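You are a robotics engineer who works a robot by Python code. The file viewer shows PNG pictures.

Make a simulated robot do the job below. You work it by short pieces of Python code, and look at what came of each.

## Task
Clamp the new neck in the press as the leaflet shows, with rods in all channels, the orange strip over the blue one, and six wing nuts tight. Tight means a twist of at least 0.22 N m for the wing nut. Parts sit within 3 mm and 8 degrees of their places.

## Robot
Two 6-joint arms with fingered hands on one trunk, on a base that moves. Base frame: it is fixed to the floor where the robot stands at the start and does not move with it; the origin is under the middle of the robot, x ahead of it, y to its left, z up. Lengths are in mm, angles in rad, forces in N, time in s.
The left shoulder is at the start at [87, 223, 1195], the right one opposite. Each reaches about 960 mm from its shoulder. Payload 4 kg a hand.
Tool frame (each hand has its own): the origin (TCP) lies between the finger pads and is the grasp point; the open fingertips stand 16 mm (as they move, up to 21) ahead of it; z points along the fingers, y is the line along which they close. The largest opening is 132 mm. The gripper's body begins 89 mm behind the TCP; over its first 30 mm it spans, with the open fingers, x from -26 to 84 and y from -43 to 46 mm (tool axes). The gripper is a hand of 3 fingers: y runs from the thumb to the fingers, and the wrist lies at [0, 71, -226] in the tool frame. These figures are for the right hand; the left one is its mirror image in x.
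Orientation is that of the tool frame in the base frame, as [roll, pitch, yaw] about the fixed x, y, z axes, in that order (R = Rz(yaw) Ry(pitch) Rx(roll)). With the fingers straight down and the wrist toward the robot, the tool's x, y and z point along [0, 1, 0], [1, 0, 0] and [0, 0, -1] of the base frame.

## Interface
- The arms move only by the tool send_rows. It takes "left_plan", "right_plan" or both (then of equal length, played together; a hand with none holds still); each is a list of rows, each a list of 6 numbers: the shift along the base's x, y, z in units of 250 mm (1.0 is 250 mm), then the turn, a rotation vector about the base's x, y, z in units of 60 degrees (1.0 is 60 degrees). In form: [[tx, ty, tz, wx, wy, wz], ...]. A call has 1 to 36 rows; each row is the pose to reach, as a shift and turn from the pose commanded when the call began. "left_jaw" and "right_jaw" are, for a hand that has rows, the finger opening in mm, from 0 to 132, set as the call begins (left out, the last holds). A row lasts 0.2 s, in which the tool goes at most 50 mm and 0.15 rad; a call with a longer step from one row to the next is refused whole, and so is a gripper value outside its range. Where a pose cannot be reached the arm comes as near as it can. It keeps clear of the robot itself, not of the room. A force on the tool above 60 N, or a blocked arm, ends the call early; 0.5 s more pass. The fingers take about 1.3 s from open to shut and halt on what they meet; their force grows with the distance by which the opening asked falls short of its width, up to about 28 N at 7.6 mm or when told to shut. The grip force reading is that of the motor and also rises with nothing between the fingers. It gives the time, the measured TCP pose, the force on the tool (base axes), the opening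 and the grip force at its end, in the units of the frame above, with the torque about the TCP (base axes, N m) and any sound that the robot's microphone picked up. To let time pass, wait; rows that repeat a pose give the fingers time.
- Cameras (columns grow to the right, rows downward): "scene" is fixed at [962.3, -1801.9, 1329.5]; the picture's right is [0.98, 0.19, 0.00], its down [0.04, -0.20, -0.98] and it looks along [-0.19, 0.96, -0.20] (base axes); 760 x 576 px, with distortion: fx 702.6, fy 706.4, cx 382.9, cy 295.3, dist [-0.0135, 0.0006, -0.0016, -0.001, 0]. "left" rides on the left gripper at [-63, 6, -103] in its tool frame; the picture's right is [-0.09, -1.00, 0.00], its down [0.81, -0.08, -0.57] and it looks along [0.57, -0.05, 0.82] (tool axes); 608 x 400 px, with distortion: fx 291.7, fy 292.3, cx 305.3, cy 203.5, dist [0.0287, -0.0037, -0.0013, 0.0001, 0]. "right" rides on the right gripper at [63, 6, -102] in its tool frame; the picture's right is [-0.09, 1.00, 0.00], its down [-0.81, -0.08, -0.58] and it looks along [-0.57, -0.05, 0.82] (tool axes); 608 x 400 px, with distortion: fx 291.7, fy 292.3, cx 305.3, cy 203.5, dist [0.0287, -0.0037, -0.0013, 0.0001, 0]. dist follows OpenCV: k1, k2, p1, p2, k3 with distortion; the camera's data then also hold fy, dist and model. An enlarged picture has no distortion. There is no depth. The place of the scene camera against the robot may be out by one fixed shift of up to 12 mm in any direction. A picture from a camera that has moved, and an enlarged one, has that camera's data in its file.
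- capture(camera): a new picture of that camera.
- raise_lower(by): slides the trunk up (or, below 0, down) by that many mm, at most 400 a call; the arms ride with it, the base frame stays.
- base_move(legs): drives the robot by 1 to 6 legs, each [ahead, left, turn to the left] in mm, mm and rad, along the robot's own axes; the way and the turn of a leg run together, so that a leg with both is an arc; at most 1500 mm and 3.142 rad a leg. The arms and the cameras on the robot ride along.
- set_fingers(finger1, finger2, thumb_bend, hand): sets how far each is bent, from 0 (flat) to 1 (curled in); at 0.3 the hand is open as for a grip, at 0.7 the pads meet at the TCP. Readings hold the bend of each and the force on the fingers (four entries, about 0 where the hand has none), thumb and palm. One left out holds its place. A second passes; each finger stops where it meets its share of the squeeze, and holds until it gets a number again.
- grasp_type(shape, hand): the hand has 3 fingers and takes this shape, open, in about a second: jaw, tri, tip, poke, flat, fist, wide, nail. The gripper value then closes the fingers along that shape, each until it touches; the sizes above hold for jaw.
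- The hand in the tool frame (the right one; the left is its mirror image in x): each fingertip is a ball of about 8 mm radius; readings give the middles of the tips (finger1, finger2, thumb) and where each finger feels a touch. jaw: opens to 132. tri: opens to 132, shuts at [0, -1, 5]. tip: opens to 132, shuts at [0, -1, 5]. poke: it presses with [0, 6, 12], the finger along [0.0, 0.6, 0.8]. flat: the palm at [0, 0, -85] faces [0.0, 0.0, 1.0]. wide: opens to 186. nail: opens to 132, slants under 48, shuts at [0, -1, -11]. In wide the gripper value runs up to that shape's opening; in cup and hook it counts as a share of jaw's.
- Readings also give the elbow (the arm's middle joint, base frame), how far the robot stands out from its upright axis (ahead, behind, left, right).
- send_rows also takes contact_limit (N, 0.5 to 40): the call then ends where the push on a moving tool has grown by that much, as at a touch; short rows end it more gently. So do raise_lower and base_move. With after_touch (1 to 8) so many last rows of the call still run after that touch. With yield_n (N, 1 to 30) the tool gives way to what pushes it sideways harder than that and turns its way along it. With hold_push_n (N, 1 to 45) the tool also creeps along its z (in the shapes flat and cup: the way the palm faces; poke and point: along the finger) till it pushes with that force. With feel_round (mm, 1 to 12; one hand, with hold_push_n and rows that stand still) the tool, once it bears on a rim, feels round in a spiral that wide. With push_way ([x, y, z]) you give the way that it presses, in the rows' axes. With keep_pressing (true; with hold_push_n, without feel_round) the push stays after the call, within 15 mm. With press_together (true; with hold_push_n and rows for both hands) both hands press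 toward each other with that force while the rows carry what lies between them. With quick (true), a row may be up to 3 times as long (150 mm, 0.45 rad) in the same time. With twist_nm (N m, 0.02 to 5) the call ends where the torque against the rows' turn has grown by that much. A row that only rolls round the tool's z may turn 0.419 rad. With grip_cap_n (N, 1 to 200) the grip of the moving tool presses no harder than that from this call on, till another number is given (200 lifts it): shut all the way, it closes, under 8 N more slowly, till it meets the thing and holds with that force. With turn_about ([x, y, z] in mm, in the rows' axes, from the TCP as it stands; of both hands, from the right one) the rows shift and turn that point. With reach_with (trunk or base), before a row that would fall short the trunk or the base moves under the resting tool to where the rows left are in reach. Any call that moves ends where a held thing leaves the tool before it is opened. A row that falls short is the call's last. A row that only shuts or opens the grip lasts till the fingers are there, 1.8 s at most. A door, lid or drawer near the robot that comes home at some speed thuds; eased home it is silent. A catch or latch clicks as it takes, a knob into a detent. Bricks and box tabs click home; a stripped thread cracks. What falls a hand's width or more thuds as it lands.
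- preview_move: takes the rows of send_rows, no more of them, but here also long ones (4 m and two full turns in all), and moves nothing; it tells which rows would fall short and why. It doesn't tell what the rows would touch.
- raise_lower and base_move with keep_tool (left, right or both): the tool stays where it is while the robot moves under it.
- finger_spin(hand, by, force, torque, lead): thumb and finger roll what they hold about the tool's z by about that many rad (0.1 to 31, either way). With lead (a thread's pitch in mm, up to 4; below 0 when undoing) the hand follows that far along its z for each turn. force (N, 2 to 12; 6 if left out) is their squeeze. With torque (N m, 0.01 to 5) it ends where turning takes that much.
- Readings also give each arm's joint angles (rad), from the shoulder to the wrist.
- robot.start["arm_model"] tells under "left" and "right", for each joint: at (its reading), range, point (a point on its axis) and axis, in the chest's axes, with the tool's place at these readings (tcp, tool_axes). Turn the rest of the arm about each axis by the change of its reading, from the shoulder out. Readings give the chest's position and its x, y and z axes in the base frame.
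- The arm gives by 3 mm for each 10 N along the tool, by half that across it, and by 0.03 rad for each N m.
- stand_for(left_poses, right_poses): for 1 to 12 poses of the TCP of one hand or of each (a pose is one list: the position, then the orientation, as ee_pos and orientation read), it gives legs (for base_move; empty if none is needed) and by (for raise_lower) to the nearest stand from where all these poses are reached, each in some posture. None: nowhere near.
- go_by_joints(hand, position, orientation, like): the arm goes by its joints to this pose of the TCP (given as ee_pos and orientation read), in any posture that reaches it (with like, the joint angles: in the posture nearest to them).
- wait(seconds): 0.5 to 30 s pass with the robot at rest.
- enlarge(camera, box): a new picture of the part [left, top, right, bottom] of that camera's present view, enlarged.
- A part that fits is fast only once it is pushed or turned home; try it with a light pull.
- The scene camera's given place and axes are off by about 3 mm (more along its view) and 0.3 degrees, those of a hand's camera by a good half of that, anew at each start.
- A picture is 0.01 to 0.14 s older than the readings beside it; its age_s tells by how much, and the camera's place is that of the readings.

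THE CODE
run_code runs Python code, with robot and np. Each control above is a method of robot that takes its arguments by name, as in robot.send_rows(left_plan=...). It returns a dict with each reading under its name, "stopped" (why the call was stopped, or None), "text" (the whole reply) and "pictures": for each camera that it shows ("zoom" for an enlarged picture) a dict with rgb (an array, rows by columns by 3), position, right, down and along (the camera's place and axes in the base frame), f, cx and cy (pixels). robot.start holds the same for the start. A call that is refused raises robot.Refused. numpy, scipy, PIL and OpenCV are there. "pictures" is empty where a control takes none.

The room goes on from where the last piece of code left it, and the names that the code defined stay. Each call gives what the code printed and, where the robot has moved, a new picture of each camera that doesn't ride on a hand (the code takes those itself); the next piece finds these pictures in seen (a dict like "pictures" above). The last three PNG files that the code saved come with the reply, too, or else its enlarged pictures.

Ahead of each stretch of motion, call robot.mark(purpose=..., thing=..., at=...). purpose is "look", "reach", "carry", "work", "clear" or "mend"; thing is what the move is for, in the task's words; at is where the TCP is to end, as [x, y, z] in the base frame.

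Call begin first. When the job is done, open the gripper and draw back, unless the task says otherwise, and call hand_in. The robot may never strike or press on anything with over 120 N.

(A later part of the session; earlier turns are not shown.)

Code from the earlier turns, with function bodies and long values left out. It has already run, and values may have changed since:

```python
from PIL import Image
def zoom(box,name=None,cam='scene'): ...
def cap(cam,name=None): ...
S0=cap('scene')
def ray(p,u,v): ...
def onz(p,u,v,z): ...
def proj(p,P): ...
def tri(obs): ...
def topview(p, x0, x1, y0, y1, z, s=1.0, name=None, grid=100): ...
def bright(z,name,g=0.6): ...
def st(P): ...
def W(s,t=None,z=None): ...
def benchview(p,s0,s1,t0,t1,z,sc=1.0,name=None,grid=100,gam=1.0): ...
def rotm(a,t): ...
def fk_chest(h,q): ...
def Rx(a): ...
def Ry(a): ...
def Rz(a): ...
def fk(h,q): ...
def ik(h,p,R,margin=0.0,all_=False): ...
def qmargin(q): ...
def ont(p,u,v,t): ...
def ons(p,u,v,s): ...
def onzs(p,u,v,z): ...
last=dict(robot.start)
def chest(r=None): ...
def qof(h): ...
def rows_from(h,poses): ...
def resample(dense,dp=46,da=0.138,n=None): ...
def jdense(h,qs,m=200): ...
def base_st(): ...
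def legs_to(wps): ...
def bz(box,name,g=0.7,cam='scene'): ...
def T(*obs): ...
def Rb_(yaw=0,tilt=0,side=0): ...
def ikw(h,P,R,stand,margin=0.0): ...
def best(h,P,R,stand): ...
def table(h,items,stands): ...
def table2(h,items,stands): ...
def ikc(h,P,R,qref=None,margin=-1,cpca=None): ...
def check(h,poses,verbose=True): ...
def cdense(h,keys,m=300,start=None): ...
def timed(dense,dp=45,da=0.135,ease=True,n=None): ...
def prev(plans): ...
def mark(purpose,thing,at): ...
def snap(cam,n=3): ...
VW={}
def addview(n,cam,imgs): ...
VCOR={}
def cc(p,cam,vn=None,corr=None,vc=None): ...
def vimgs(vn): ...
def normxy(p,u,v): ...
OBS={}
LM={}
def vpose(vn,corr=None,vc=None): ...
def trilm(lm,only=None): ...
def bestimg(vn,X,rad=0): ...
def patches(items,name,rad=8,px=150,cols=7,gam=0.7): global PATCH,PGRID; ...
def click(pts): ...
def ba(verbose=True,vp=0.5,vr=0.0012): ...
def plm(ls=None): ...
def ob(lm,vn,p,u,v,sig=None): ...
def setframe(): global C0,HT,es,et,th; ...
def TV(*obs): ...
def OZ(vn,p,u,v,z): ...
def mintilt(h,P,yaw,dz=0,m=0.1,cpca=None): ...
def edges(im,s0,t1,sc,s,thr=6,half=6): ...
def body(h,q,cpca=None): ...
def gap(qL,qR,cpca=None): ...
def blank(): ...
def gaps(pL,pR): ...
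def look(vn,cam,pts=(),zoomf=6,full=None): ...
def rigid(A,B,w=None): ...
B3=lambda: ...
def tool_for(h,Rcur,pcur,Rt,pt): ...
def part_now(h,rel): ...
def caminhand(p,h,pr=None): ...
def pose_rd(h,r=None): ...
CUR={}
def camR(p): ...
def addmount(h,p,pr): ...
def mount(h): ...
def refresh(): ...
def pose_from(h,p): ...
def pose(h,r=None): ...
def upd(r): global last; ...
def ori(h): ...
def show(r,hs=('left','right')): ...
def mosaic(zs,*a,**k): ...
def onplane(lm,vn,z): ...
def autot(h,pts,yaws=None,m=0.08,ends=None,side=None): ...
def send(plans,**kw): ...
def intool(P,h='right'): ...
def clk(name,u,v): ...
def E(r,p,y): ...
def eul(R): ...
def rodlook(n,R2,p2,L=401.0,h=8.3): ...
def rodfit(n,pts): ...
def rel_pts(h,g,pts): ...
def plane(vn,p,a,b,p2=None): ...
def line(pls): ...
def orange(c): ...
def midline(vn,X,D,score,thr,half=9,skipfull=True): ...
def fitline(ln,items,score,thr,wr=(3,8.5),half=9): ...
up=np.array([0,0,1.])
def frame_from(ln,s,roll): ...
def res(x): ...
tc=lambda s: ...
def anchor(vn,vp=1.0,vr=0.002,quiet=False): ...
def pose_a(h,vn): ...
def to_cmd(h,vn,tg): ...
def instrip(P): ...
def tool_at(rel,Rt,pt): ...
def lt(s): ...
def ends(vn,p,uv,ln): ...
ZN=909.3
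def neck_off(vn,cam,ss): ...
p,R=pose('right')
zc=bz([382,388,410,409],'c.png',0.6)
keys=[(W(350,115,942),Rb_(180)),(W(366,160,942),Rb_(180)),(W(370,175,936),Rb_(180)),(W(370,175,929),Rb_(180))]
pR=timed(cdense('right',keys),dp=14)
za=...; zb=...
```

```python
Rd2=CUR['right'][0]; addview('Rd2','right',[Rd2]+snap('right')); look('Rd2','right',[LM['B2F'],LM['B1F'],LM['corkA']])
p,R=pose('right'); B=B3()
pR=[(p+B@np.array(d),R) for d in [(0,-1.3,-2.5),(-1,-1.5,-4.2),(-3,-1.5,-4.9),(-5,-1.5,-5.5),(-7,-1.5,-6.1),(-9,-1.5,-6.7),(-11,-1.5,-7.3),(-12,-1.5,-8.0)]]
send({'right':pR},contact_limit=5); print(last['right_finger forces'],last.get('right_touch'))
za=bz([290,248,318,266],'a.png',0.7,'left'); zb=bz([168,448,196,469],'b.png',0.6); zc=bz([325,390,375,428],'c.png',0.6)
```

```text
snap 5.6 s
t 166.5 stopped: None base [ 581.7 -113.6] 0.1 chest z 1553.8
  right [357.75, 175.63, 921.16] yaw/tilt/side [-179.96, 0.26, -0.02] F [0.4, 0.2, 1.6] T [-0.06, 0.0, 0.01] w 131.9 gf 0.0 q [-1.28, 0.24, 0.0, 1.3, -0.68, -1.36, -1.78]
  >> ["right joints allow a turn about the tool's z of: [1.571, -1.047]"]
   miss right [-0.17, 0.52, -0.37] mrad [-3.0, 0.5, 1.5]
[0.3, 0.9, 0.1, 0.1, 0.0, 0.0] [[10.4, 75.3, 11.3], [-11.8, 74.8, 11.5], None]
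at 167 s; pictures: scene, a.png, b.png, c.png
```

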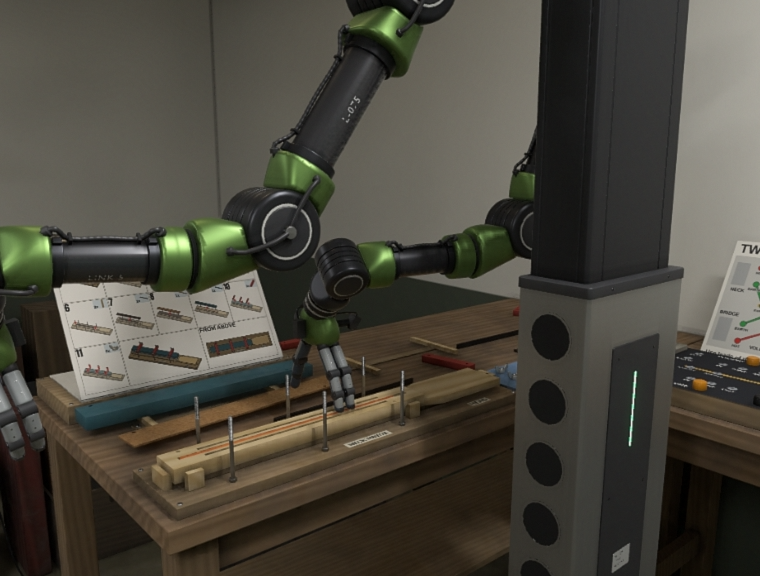

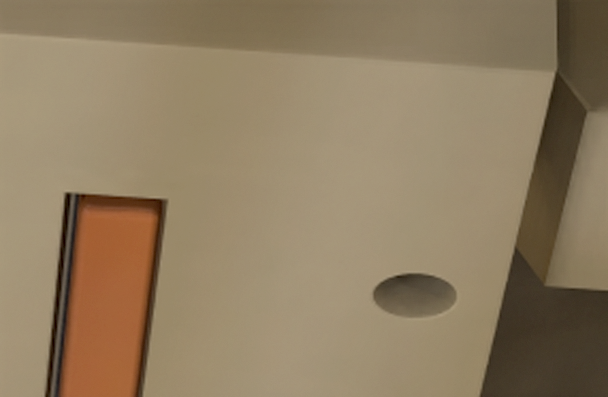

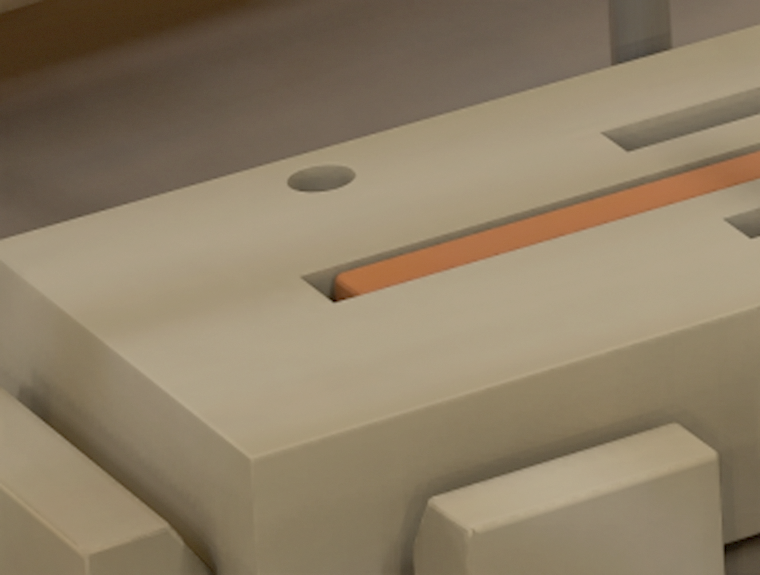

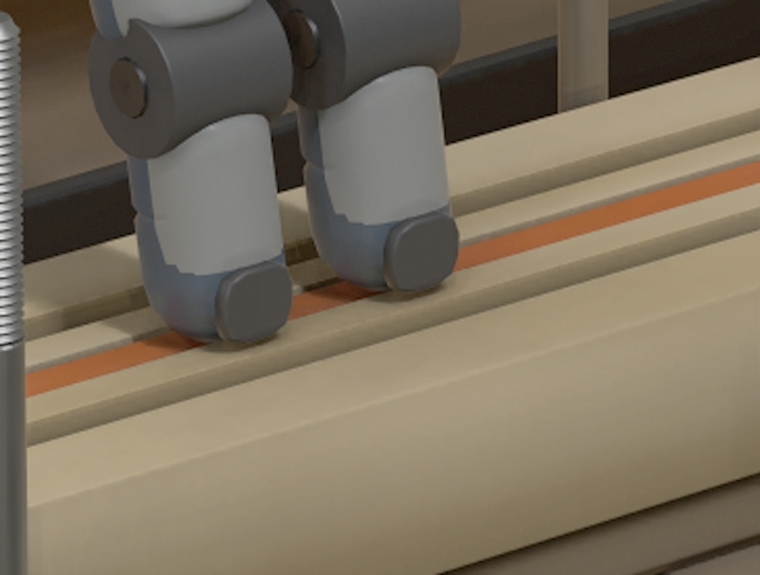

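```python
import inspect
names='upd show mark pose pose_rd pose_a to_cmd base_st legs_to B3 Rb_ E eul ikc ikw table table2 mintilt autot cdense jdense timed check gaps prev send tool_for tool_at part_now rel_pts rigid cap zoom bz bright snap addview look vimgs cc patches click clk anchor ba trilm onplane TV plm mosaic edges fitline frame_from ends rodlook rodfit neck_off tc st W'.split()
cap('scene','a.png');cap('left','b.png');cap('right','c.png')
```

```text
at 167 s; pictures: a.png, b.png, c.png
```

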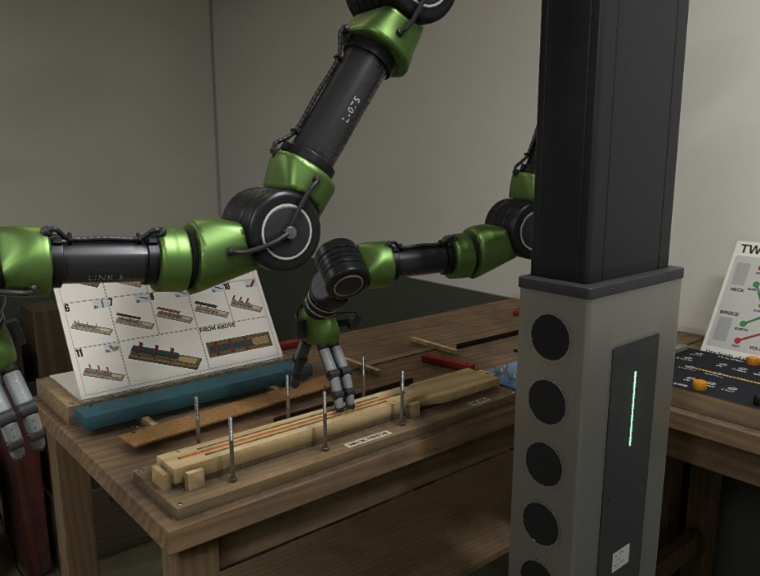

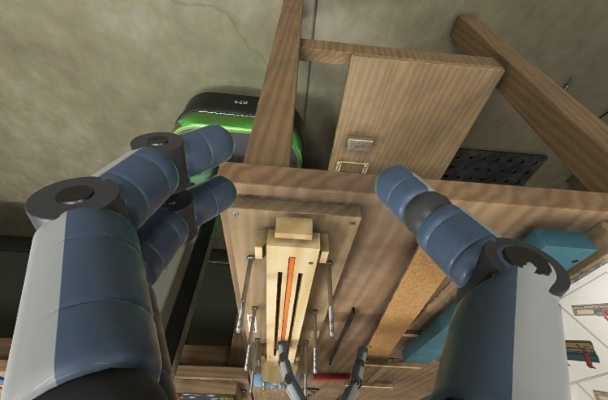

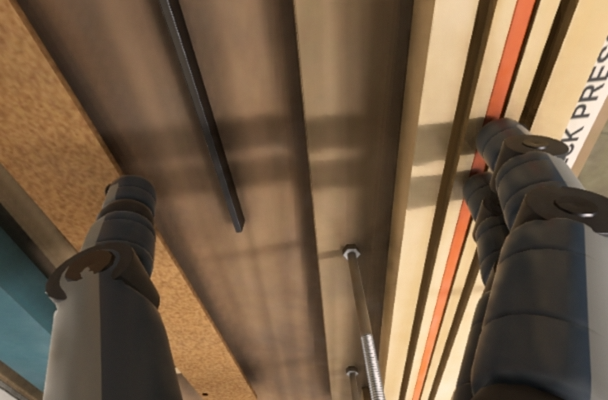

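```python
print(list(VW.keys())); print({k:st(v).round(1).tolist() for k,v in LM.items()})
```

```text
['S', 'Re', 'Rf', 'Lf', 'Rd', 'Rb', 'Ra', 'Lb', 'La', 'Ld', 'Rg', 'Rh', 'Ri', 'Rj', 'Lk', 'Rk', 'Sk', 'Ll', 'Rl', 'Sl', 'Rm', 'Lm', 'Sm', 'Sn', 'Rn', 'Ro', 'So', 'Rp', 'Lq', 'Sq', 'Rq', 'Lr2', 'Sr2', 'Lr3', 'Sr3', 'Lr4', 'Sr4', 'Rr', 'Rs', 'Ro1', 'So1', 'Lo1', 'Lt', 'Rt', 'St', 'Ru', 'Su', 'Lu', 'Lv', 'Sv', 'Rv', 'Lw', 'Sw', 'Rw', 'Lx', 'Rx', 'Sx', 'Ly', 'Lz', 'Rz', 'Sz', 'Sa', 'Ra2', 'Rb2', 'Lb2', 'Rb3', 'Lc2', 'Sc2', 'Rd2']
{'B1F': [119.2, 152.1, 974.0], 'B1N': [119.2, 47.9, 973.7], 'B2F': [279.2, 152.0, 973.9], 'B2N': [279.2, 48.0, 974.0], 'b1R': [679.9, 627.3, 875.9], 'b2F': [769.6, 322.9, 875.6], 'b2N': [788.6, 220.6, 875.6], 'b3F': [1387.0, 530.3, 876.5], 'b3N': [1292.9, 487.7, 876.2], 'corkB': [456.4, 296.6, 877.6], 'nkA': [621.7, 570.8, 881.9], 'sHF': [33.2, 166.3, 878.2], 'sHN': [33.1, 34.0, 878.2], 'sTF': [715.3, 166.1, 878.6], 'sTN': [715.2, 33.9, 878.4], 'trF': [916.7, 157.3, 874.3], 'trN': [752.2, 33.0, 874.3], 'corkA': [79.1, 310.7, 877.3], 'B3F': [439.2, 151.7, 973.9], 'B3N': [438.8, 47.6, 974.0], 'nkB': [993.6, 514.4, 882.9], 'kA': [72.0, 120.9, 960.4], 'kB': [446.2, 76.7, 937.7], 'kHN': [42.5, 69.3, 960.5], 'kHF': [42.2, 127.3, 962.0], 'kTN': [699.4, 56.8, 916.2], 'kTF': [701.0, 143.7, 917.8], 'kSN': [515.0, 71.2, 934.0], 'kSF': [515.0, 129.2, 934.0], 'kA2': [74.8, 121.1, 928.4], 'kB2': [450.0, 77.0, 929.6], 'kHN2': [45.4, 69.6, 928.0], 'kHF2': [43.5, 126.3, 927.0], 'kTN2': [705.1, 57.4, 923.2], 'kTF2': [703.5, 142.6, 924.5], 'pA': [73.5, 122.1, 909.2], 'pB': [448.4, 77.6, 909.3], 'cH': [62.9, 95.9, 909.2], 'cT': [494.1, 95.3, 909.3], 'sNH': [98.1, 84.3, 909.2], 'sNT': [439.0, 84.7, 909.3], 'blH': [527.0, 400.0, 882.0], 'blJ': [919.8, 396.9, 882.3], 'blT':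 [953.0, 399.0, 877.0], 'rH': [65.0, 99.4, 933.5], 'rJ': [466.2, 101.0, 953.6], 'rHb': [65.6, 98.3, 925.4], 'r2H': [65.3, 96.8, 921.7], 'r2Hb': [65.6, 97.0, 913.5], 'r2J': [464.3, 102.8, 940.8], 'r3H': [63.8, 98.7, 920.6], 'r3Hb': [64.3, 99.0, 912.1], 'r3J': [463.0, 101.3, 939.9], 'r4H': [64.2, 100.7, 909.1], 'r4Hb': [64.6, 101.0, 900.8], 'r4J': [463.5, 99.4, 931.8], 'orH': [1061.3, 36.3, 862.5], 'orT': [1460.2, 71.7, 862.6], 'o1H': [1061.5, 38.7, 887.6], 'o1T': [1460.3, 74.1, 887.6], 'pA2': [73.5, 123.3, 909.2], 'pB2': [448.3, 77.4, 909.3]}
at 167 s; pictures: none, as the robot has not moved
```

```python
LM['c1H']=W(295,228,869); LM['c1T']=W(635,228,869)
look('Sd2','scene',[LM['c1H'],LM['c1T'],W(460,228,869),LM['B2F'],LM['B3F'],LM['corkB']])
look('Ld2','left',[LM['c1H'],LM['c1T'],LM['B2F'],LM['B3F'],LM['corkB'],LM['B1F']])
look('Rd2','right',[LM['c1H'],LM['c1T']])
vs=[v for v in VW if bestimg(v,LM['c1T'],10) is not None and 'dist' not in bestimg(v,LM['c1T'],10)[1]]
print(vs)
patches([('c1H',v) for v in ('S','Sd2','Rd2','Ld2')]+[('c1T',v) for v in ['S','Sd2','Ld2']+[x for x in vs if x[0]=='R'][:5]],'a.png',rad=20,px=240,cols=4)
mosaic(vimgs('S'),260,680,170,290,865,0.4,'b.png')
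```

```text
['S', 'Lk', 'Rk', 'Sk', 'Sl', 'Rm', 'Lm', 'Sm', 'Sn', 'Lq', 'Sq', 'Lr2', 'Sr2', 'Lr3', 'Sr3', 'Lr4', 'Sr4', 'Lt', 'Rt', 'St', 'Lu', 'Lv', 'Sv', 'Lw', 'Sw', 'Lx', 'Sx', 'Ly', 'Sz', 'Sa', 'Sd2', 'Ld2']
at 167 s; pictures: a.png, b.png
```

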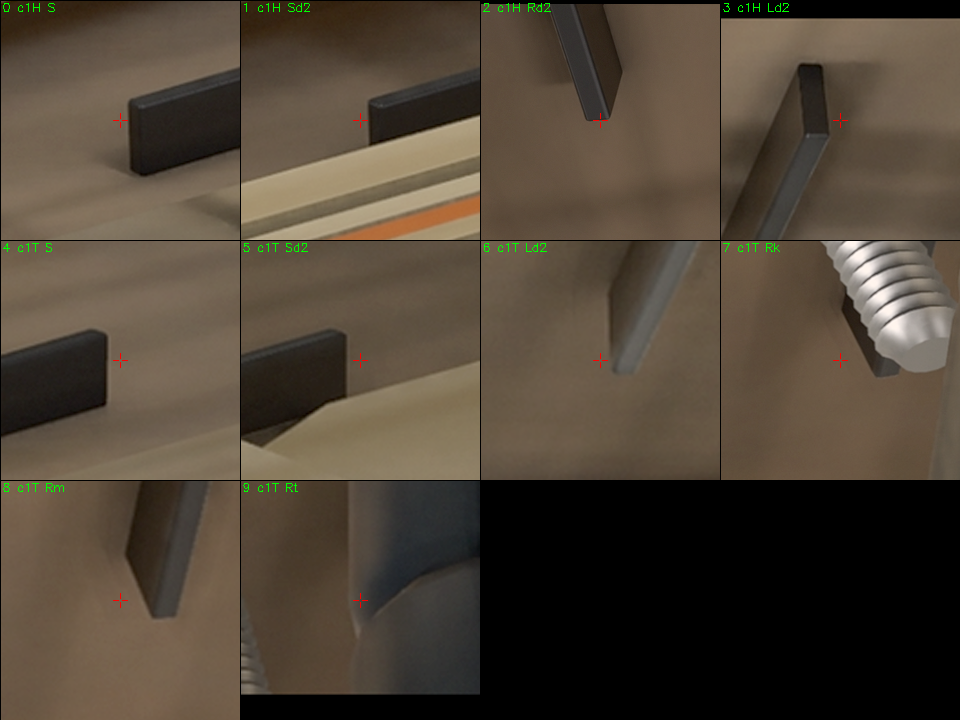

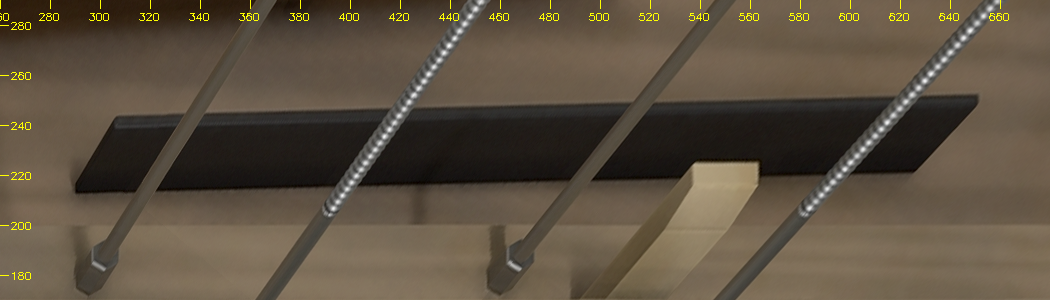

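```python
click([(134,101),(374,101),(597,120),(817,136),(99,331),(339,331),(622,374),(887,376),(164,617)])
print(trilm('c1H'),trilm('c1T'))
look('Ld2','left',[LM[k] for k in ('sHN','sHF','pA2','B1N','B2N','B3N','pB2')])
look('Sd2','scene',[LM[k] for k in ('sHN','B1N','B1F','B3N','corkA')])
look('Rd2','right',[LM[k] for k in ('B2F','B1F','corkA','pA2')])
patches([(k,'Rd2') for k in ('B2F','B1F','corkA')]+[(k,'Ld2') for k in ('sHN','sHF','pA2','B1N','B1F','B2N','B2F','B3N','B3F')]+[(k,'Sd2') for k in ('sHN','B1N','B1F','B2F','B3N','B3F')],'a.png',rad=8,px=150,cols=6)
```

```text
[ 549.3 -688.4  870.2] [ 754.6 -424.3  872.5]
at 167 s; pictures: a.png
```

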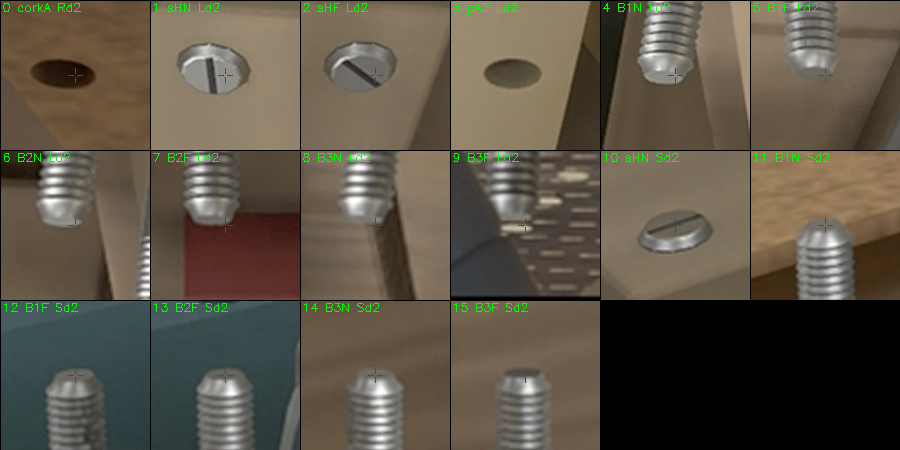

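```python
click([(63,74),(212,75),(361,74),(513,73),(665,77),(812,74),(64,221),(212,221),(365,221),(513,218),(675,225),(825,223),(75,373),(225,373),(375,373),(524,373)])
for v in ('Rd2','Ld2','Sd2'): anchor(v)
for k in ('c1H','c1T'): print(k,st(trilm(k)).round(2), st(trilm(k,only=['S','Ld2','Sd2'])).round(2))
print(np.linalg.norm(LM['c1H']-LM['c1T']))
LM['c1H']=trilm('c1H');LM['c1T']=trilm('c1T')
patches([('c1H','S'),('c1H','Ld2'),('c1H','Rd2'),('c1T','S'),('c1T','Ld2'),('c1T','Rm')],'a.png',rad=15,px=300,cols=3)
LM['sFH']=W(97.8,tc(98)+12.53,ZN); LM['sNH']=W(97.8,tc(98)-12.53,ZN)
look('Ld2','left',[LM['sFH'],LM['sNH']]);look('Sd2','scene',[LM['sFH'],LM['sNH']])
patches([('sFH','Ld2'),('sNH','Ld2'),('sFH','Sd2'),('sNH','Sd2')],'b.png',rad=15,px=300,cols=4,gam=0.5)
```

```text
Rd2 2 pts [5.61, 5.04, 3.12] [0.7, -0.7, 23.2] res [1.8, 1.2, -1.6, -0.9]
Ld2 11 pts [1.96, 0.28, -0.89] [1.2, -1.7, -0.4] res [9.7, -9.1, -11.8, -4.9, 1.2, 0.2, -0.1, 0.9, -0.7, 0.9, -1.0, -2.7, -0.6, -0.4, 0.2, 0.9, 0.4, 1.5, 0.2, 1.2, 0.6, 2.9]
Sd2 8 pts [-0.27, -3.33, -0.42] [-3.4, 0.4, 0.1] res [-8.7, 7.7, 9.9, 9.9, 1.2, -0.7, 0.3, 0.5, 0.2, -0.4, -0.4, -1.7, -0.9, -2.0, -0.4, -2.7]
c1H [297.1 226.6 871.4] [296.2 225.5 871.9]
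c1T [635.9 233.8 871.5] [634.7 232.6 871.5]
339.99999999999994
at 167 s; pictures: a.png, b.png
```

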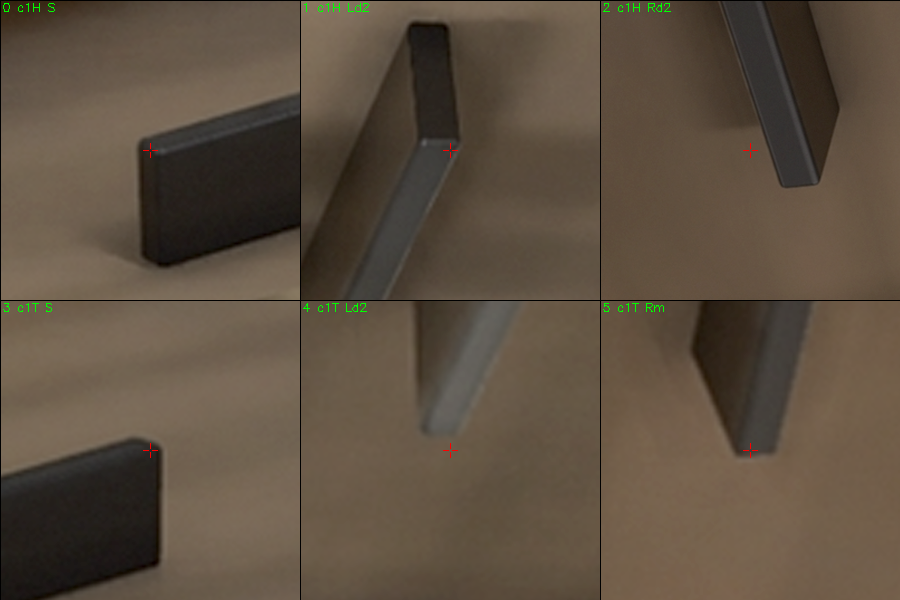

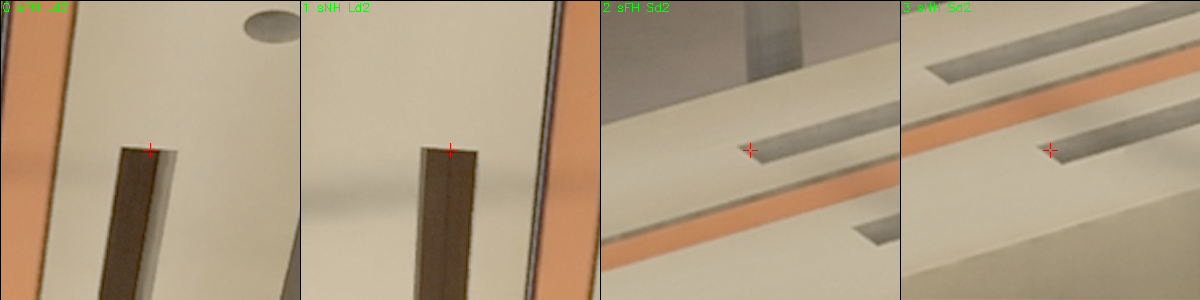

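```python
for v in ('Rd2','Ld2','Sd2'): VCOR[v]=np.zeros(6)
for it in range(6):
    for k in ('c1H','c1T'): LM[k]=trilm(k)
    for v in ('Rd2','Ld2','Sd2'): anchor(v,quiet=it<5)
for k in ('c1H','c1T'): print(k,st(trilm(k)).round(2), st(trilm(k,only=['S','Ld2','Sd2'])).round(2))
print(np.linalg.norm(LM['c1H']-LM['c1T']))
patches([('c1H','S'),('c1H','Ld2'),('c1H','Rd2'),('c1T','S'),('c1T','Ld2'),('c1T','Rm')],'a.png',rad=15,px=300,cols=3)
print(neck_off('Ld2','left',[110,200,300,420]))
```

```text
Rd2 2 pts [5.17, 4.06, 2.47] [0.5, -1.0, 19.4] res [1.7, 1.1, -1.6, -0.8]
Ld2 11 pts [0.41, -0.56, -0.25] [-1.6, 3.2, 1.7] res [3.7, 0.6, 0.7, 0.5, -0.1, 0.9, 0.0, 0.0, -0.4, 0.7, -0.3, -0.9, 0.8, -1.0, -0.5, 0.9, -0.0, -0.8, -1.4, -0.2, -0.9, -0.6]
Sd2 8 pts [-0.36, -0.02, 0.22] [-0.2, 0.3, -0.1] res [1.3, 0.2, -0.4, -0.2, -0.2, -0.5, -0.1, 0.3, -0.3, 0.1, -0.2, 0.1, -0.1, 0.1, 0.2, -0.0]
c1H [297.8 227.3 871.6] [296.7 226.2 872.2]
c1T [636.  234.2 872.1] [635.8 234.  872.1]
338.0633631783719
true minus read (s,dt,dz): [[110.0, 0.07, -0.03], [200.0, -0.02, -0.25], [300.0, -0.14, -0.12], [420.0, -0.23, -0.31]]
[[110.    0.1  -0. ]
 [200.   -0.   -0.2]
 [300.   -0.1  -0.1]
 [420.   -0.2  -0.3]]
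at 167 s; pictures: a.png
```

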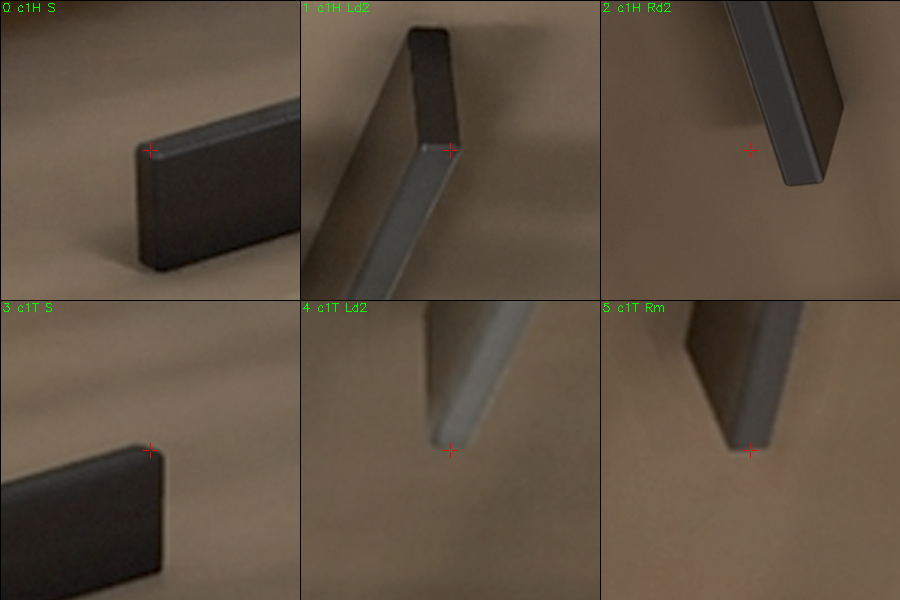

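```python
print([np.round(st(p['position']),1).tolist() for p in vimgs('Rd2')][::3], st(cap('right')['position']))
for k in [k for k in OBS if k[1]=='Rd2']: del OBS[k]
for it in range(6):
    for k in ('c1H','c1T'): LM[k]=trilm(k)
    for v in ('Ld2','Sd2'): anchor(v,quiet=it<5)
for k in ('c1H','c1T'): print(k,st(trilm(k)).round(2))
print(np.linalg.norm(LM['c1H']-LM['c1T']))
look('Re2','right',[LM[k] for k in ('c1H','corkA','B2F','B1F')])
patches([('c1H','Re2'),('corkA','Re2'),('B2F','Re2'),('c1H','Ld2')],'a.png',rad=8,px=240,cols=4)
```

```text
[[427.7, 168.1, 1030.4], [427.7, 168.1, 1030.4], [427.7, 168.1, 1030.4], [427.7, 168.1, 1030.4], [415.6, 167.5, 1022.0]] [ 420.6  170.  1023.8]
Ld2 11 pts [0.61, -0.57, -0.02] [-1.9, 2.5, 1.6] res [0.3, 1.2, 1.0, 0.6, -0.2, 0.6, 0.4, -0.2, -0.3, 0.6, -0.5, -0.8, 0.9, -0.7, -0.3, 0.8, 0.3, -0.7, -0.9, -0.5, -0.5, -0.6]
Sd2 8 pts [-0.03, 0.06, 0.16] [-0.1, 0.0, 0.1] res [-0.1, 0.2, -0.2, -0.3, -0.0, -0.6, -0.0, 0.3, -0.1, 0.2, -0.0, 0.1, 0.1, 0.0, 0.4, 0.0]
c1H [296.5 225.9 872.3]
c1T [635.6 234.  872.2]
339.20589462041204
at 167 s; pictures: a.png
```

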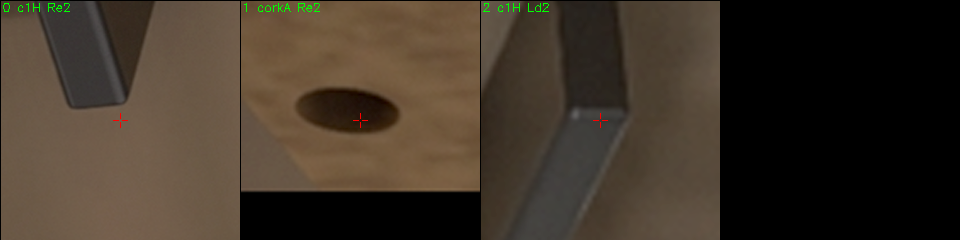

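```python
cH=st(LM['c1H']); cT=st(LM['c1T']); yaw1=np.rad2deg(np.arctan2(*(cT-cH)[[1,0]])); d1=(cT-cH)/np.linalg.norm(cT-cH)
g1=(cH+cT)/2+45*d1; print(yaw1,g1)
Rg1=Rb_(180+yaw1,2.9,0)
keys=[(W(364,176,942),Rb_(180)),(W(470,180,948),Rb_(180,1)),(W(g1[0],g1[1],925),Rg1)]
pl=timed(cdense('right',keys),dp=35); m,q=check('right',pl); g=gaps([],pl); ok=prev({'right':pl})
for p,R in pl: print(st(p).round(0))
for P in ((g1[0],g1[1],875),(g1[0],g1[1],1005),(313,113,1005),(313,113,920),(313,88,920)):
    qq=ikc('right',W(*P),Rb_(180,2.9),q); print(P,None if qq is None else (round(qmargin(qq),2),qq.round(2).tolist()))
```

```text
1.3641916265647864 [511.1 231.  872.3]
  right: 8 rows, min margin 0.59 at 2, max dq 0.12, elbow z>= 1178, end q [-0.96, -0.08, 0.0, 1.69, -0.54, -1.24, -2.13]
  arm gap 109 at 0
every row is in reach
[362. 176. 939.]
[390. 177. 946.]
[421. 177. 947.]
[451. 179. 948.]
[480. 184. 947.]
[499. 206. 937.]
[508. 223. 929.]
[511. 231. 925.]
(np.float64(511.0676299251654), np.float64(231.0426019907409), 875) (np.float64(0.88), [-0.96, -0.05, 0.0, 1.52, -0.58, -1.13, -2.02])
(np.float64(511.0676299251654), np.float64(231.0426019907409), 1005) (np.float64(0.55), [-0.96, -0.06, 0.0, 1.91, -0.52, -1.45, -2.22])
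(313, 113, 1005) (np.float64(0.39), [-1.4, 0.31, 0.0, 1.44, -0.64, -1.61, -1.82])
(313, 113, 920) (np.float64(0.47), [-1.4, 0.33, 0.0, 1.17, -0.65, -1.41, -1.66])
(313, 88, 920) (np.float64(0.42), [-1.45, 0.32, 0.0, 1.19, -0.65, -1.44, -1.63])
at 167 s; pictures: scene
```

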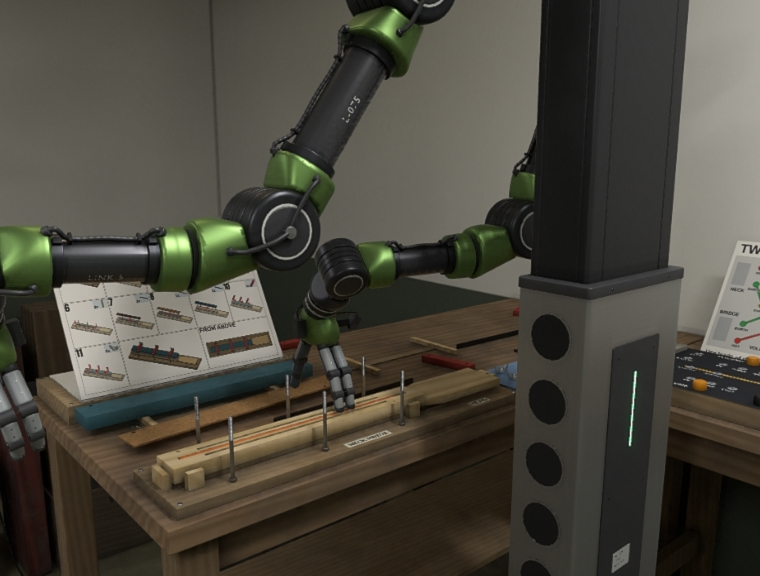

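```python
mark('reach','carbon rod',W(g1[0],g1[1],875))
r=send({'right':pl})
upd(robot.grasp_type(shape='jaw',hand='right'))
look('Rf2','right',[LM[k] for k in ('c1H','corkA','corkB','B3F','B2F','B3N','pB2')]+[W(g1),W(g1-60*d1)])
cap('right','b.png')
patches([(k,'Rf2') for k in ('c1H','corkA','corkB','B3F','B2F','pB2')],'a.png',rad=8,px=200,cols=6)
```

```text
t 168.7 stopped: None base [ 581.7 -113.6] 0.1 chest z 1553.9
  right [513.03, 231.55, 924.0] yaw/tilt/side [-178.58, 2.89, 0.06] F [0.5, 0.0, -0.1] T [-0.02, -0.01, -0.02] w 131.9 gf 0.0 q [-0.96, -0.08, 0.0, 1.69, -0.54, -1.24, -2.13]
  >> ["right joints allow a turn about the tool's z of: [1.222, -0.698]"]
   miss right [1.96, 0.51, -1.0] mrad [0.2, 1.1, 1.0]
at 170 s; pictures: scene, b.png, a.png
```

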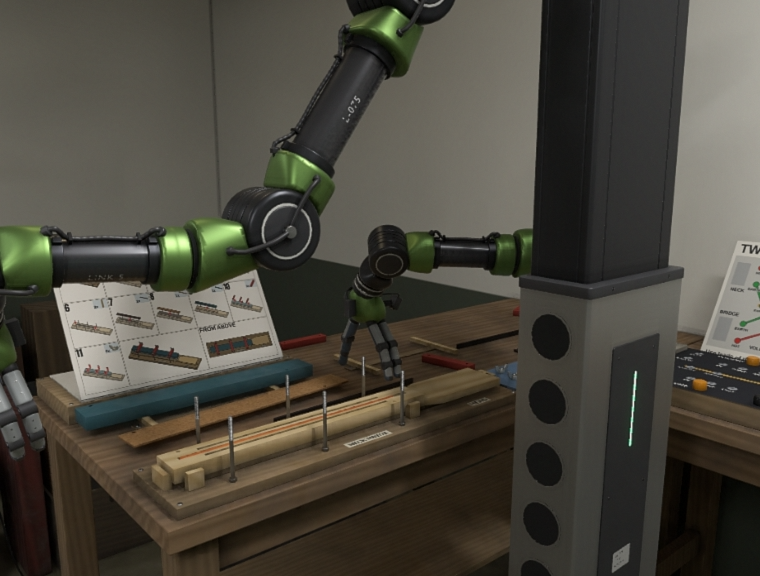

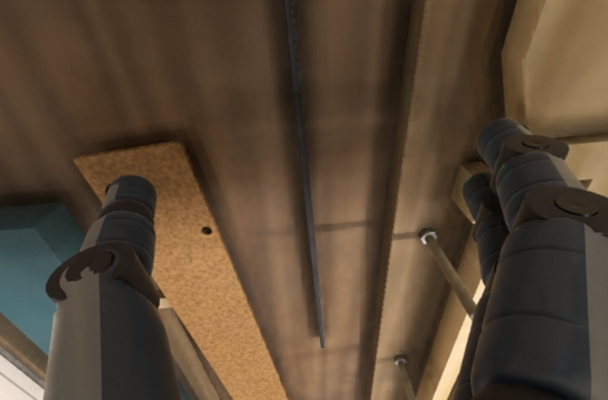

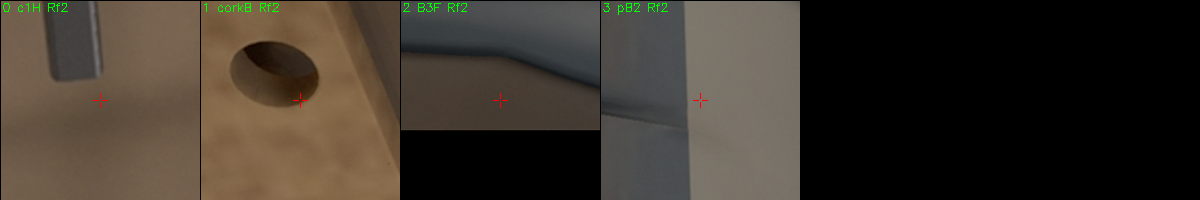

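```python
click([(76,79),(274,74)]); anchor('Rf2')
look('Rf2','right',[W(s,t,877) for s in (480,530) for t in (265,320)])
mosaic(vimgs('Rf2'),440,600,200,340,877.4,0.2,'a.png')
dark=lambda pr:-pr.mean(1)+np.median(pr.mean(1))
im=mosaic(vimgs('Rf2'),440,600,215,245,872.2,0.1,'b.png')
for s in (450,480,510,540,570): print(s,edges(im,440,245,0.1,s,2,20),(cH+(s-cH[0])*d1/d1[0])[1].round(2))
print(st(pose_a('right','Rf2')[0]),st(pose('right')[0]))
```

```text
Rf2 2 pts [1.55, 1.95, 0.81] [-0.5, 1.0, -0.9] res [-0.0, -0.2, 0.2, 0.4]
450 [(np.float64(231.91), 5), (np.float64(231.62), 3), (np.float64(227.96), -4), (np.float64(227.52), 5)] 229.59
480 [(np.float64(243.78), 5), (np.float64(242.94), -6), (np.float64(234.38), 4), (np.float64(228.5), 2)] 230.3
510 [(np.float64(233.44), 2), (np.float64(232.84), 2), (np.float64(232.43), -2), (np.float64(229.52), -2), (np.float64(229.13), 3), (np.float64(228.86), -2)] 231.02
540 [(np.float64(243.78), 5), (np.float64(242.93), -7)] 231.73
570 [(np.float64(234.28), 2)] 232.45
[510.8 230.1 924.5] [513.  231.6 924. ]
at 170 s; pictures: a.png, b.png
```

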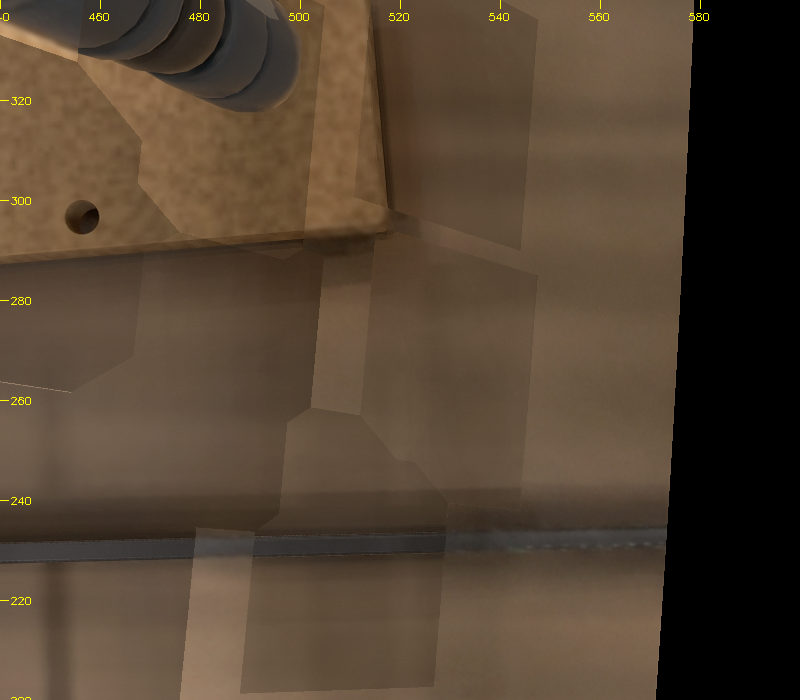

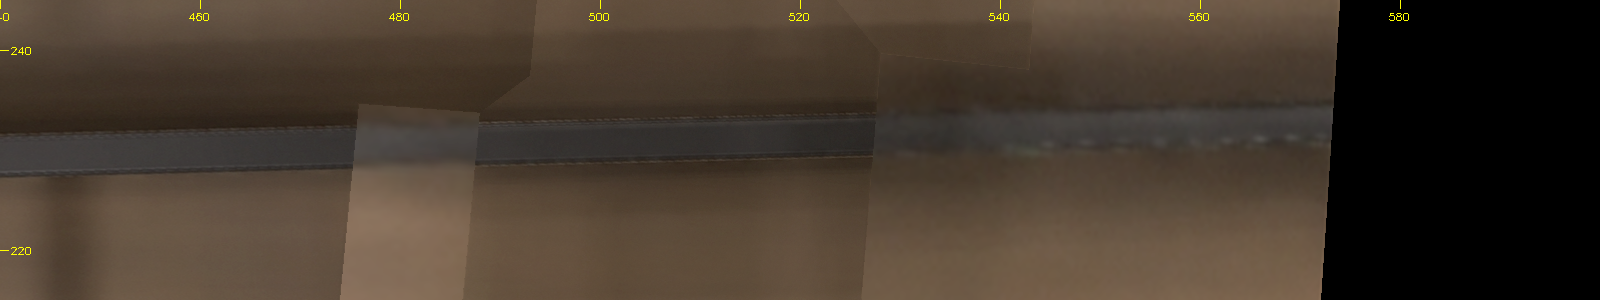

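```python
zs=[919,914,909,904,899,894,889,884,880,877.5,876,874.8,873.6,872.4,871.2]
pl=[to_cmd('right','Rf2',(W(g1[0],g1[1]-0.25,z),Rg1)) for z in zs]
r=send({'right':pl},right_jaw=14,contact_limit=2)
print(last['right_fingertips'],last.get('right_touch'))
look('Rg2','right',[LM[k] for k in ('c1H','corkA','corkB')]+[W(g1)])
patches([(k,'Rg2') for k in ('c1H','corkB')],'a.png',rad=8,px=200,cols=2)
bz([200,80,420,240],'b.png',0.6,'right')
```

```text
t 173.1 stopped: stopped in row 15 (right hand): the force on the tool changed by as much as was asked; the commanded pose now lies on the row's line, as far along as the tool got base [ 581.7 -113.6] 0.1 chest z 1553.8
  right [510.67, 232.07, 875.78] yaw/tilt/side [-178.45, 2.89, 0.13] F [0.3, -0.3, 0.0] T [0.03, 0.01, 0.03] w 13.7 gf 0.1 q [-0.96, -0.05, 0.0, 1.52, -0.57, -1.12, -2.05]
  >> ["right joints allow a turn about the tool's z of: [1.571, -0.698]", "stopped in row 15 (right hand): the force on the tool changed by as much as was asked; the commanded pose now lies on the row's line, as far along as the tool got"]
   miss right [-2.61, -0.22, 5.14] mrad [-0.2, 2.8, 4.4]
[[12.6, 14.7, 4.9], [-11.8, 15.3, 6.1], [0.1, -16.8, 4.1]] None
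at 173 s; pictures: scene, a.png, b.png
```

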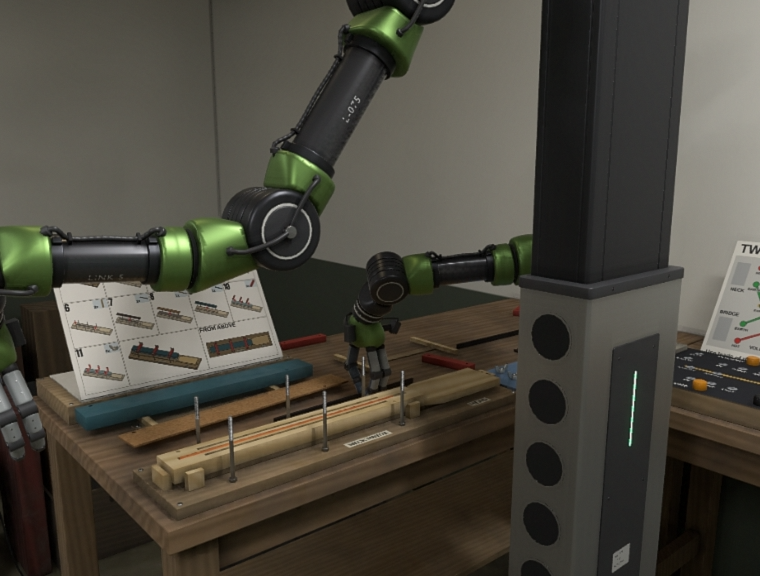

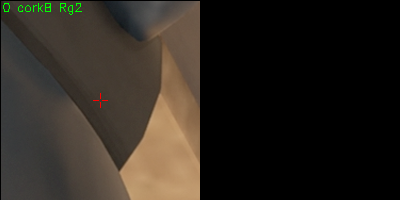

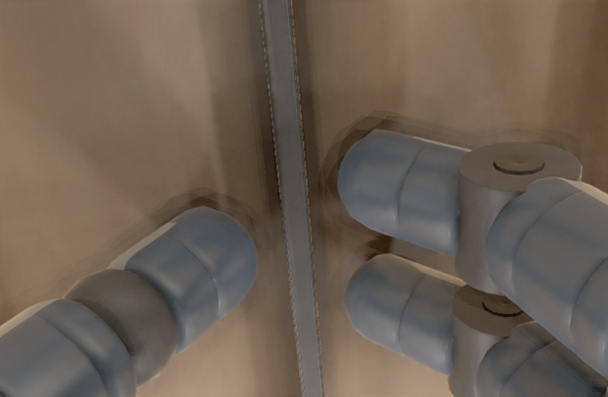

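```python
p,R=pose('right')
r=send({'right':[(p+[0,0,-1.0],R)]*3},right_jaw=0,grip_cap_n=14)
print(last['right_fingertips'],last.get('right_touch'),last['right_finger forces'])
G1=pose('right')
bz([200,80,420,240],'b.png',0.6,'right')
look('Lg2','left',[LM['c1H'],LM['c1T'],W(g1)]); look('Sg2','scene',[LM['c1H'],LM['c1T'],W(g1)])
LM['tmp']=W(g1)
patches([('c1H','Lg2'),('c1T','Lg2'),('tmp','Lg2'),('c1H','Sg2'),('c1T','Sg2'),('tmp','Sg2')],'a.png',rad=18,px=300,cols=3)
```

```text
t 174.2 stopped: None base [ 581.7 -113.6] 0.1 chest z 1553.8
  right [511.19, 231.57, 873.4] yaw/tilt/side [-178.45, 2.89, 0.12] F [0.1, -0.0, 0.2] T [0.07, 0.03, 0.04] w 1.7 gf 13.7 q [-0.96, -0.06, 0.0, 1.52, -0.57, -1.11, -2.04]
  >> ["right joints allow a turn about the tool's z of: [1.571, -0.698]"]
   miss right [0.51, -0.5, -1.38] mrad [0.1, -0.1, 0.0]
[[11.7, 7.3, 4.4], [-11.6, 6.1, 5.1], [0.4, -9.7, 2.4]] [[11.7, 0.3, 5.1], [-10.8, 1.6, 4.9], [-0.5, -2.7, 4.2]] [5.9, 6.0, 0.0, 0.0, 12.6, 0.0]
at 174 s; pictures: scene, b.png, a.png
```

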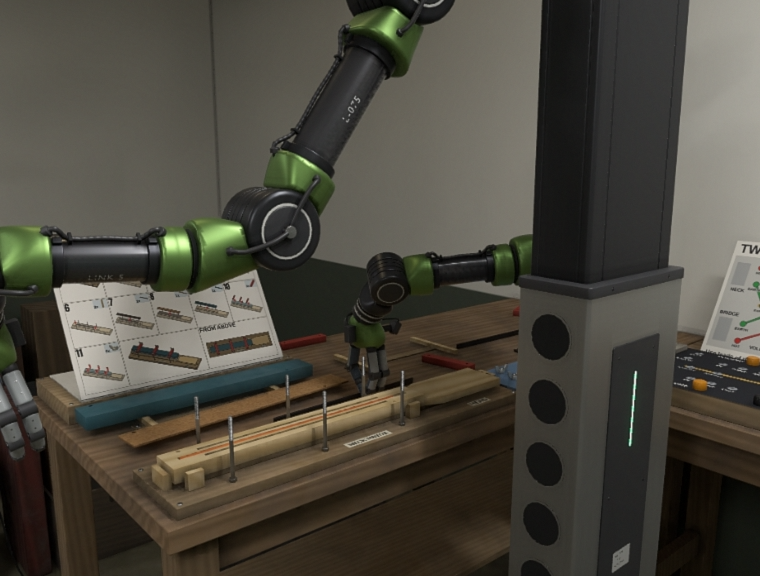

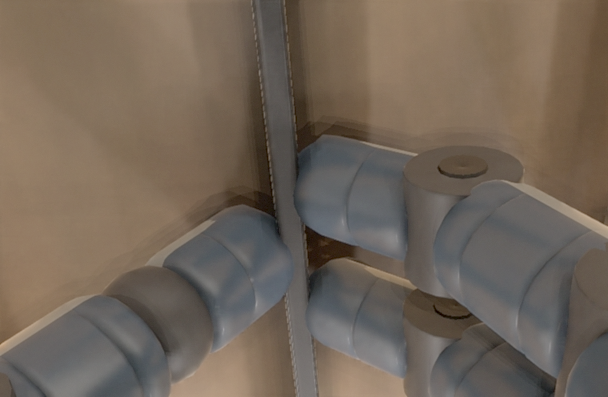

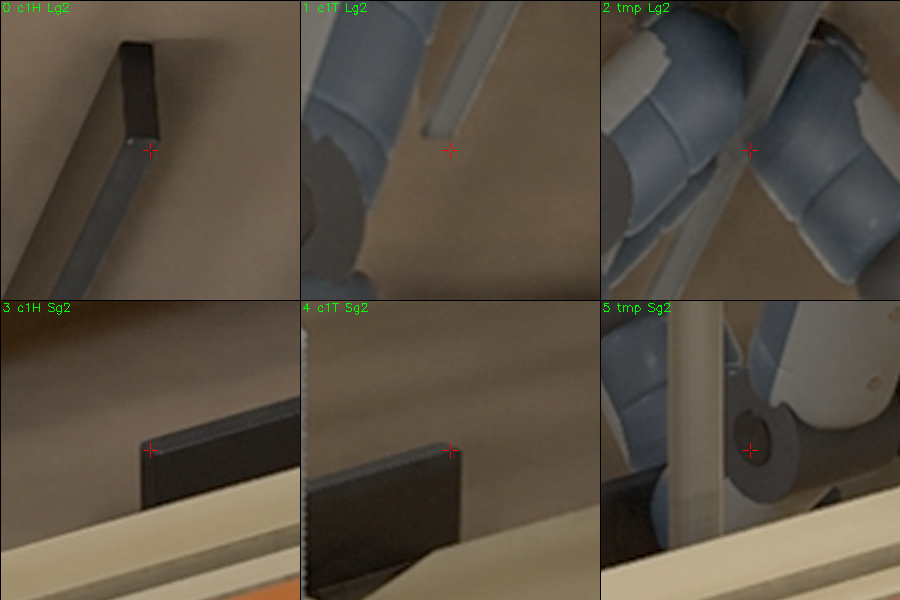

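```python
T=[];F=[]
for i in range(2):
    upd(robot.wait(seconds=0.5)); T.append(last['right_touch']);F.append(last['right_fingertips']); print(last['right_touch'],last['right_fingertips'],last['right_force'],last['right_width'],last['right_bend'])
VCOR['Lg2']=VCOR['Ld2'].copy()
bz([265,130,345,200],'b.png',0.5,'right')
p=cap('left'); u,v=proj(p,W(g1)); bz([int(u-20),int(v-14),int(u+20),int(v+14)],'a.png',0.5,'left')
print(st(vimgs('Lg2')[0]['position']),st(vimgs('Ld2')[0]['position']))
```

```text
[[12.5, 0.8, 3.8], [-10.5, 0.9, 4.7], [-0.3, -3.4, 4.6]] [[11.7, 7.3, 4.4], [-11.6, 6.1, 5.1], [0.4, -9.7, 2.4]] [0.0, 1.0, 0.0] 2.0 [0.7, 0.7, 0.69]
[[12.1, 1.3, 4.1], [-11.0, 1.3, 4.4], [-0.5, -2.6, 4.1]] [[11.7, 7.3, 4.4], [-11.6, 6.1, 5.1], [0.4, -9.7, 2.4]] [0.1, 0.0, -0.5] 2.0 [0.7, 0.7, 0.69]
[-219.5   92.7 1087.2] [-219.4   92.6 1087.3]
at 175 s; pictures: scene, b.png, a.png
```

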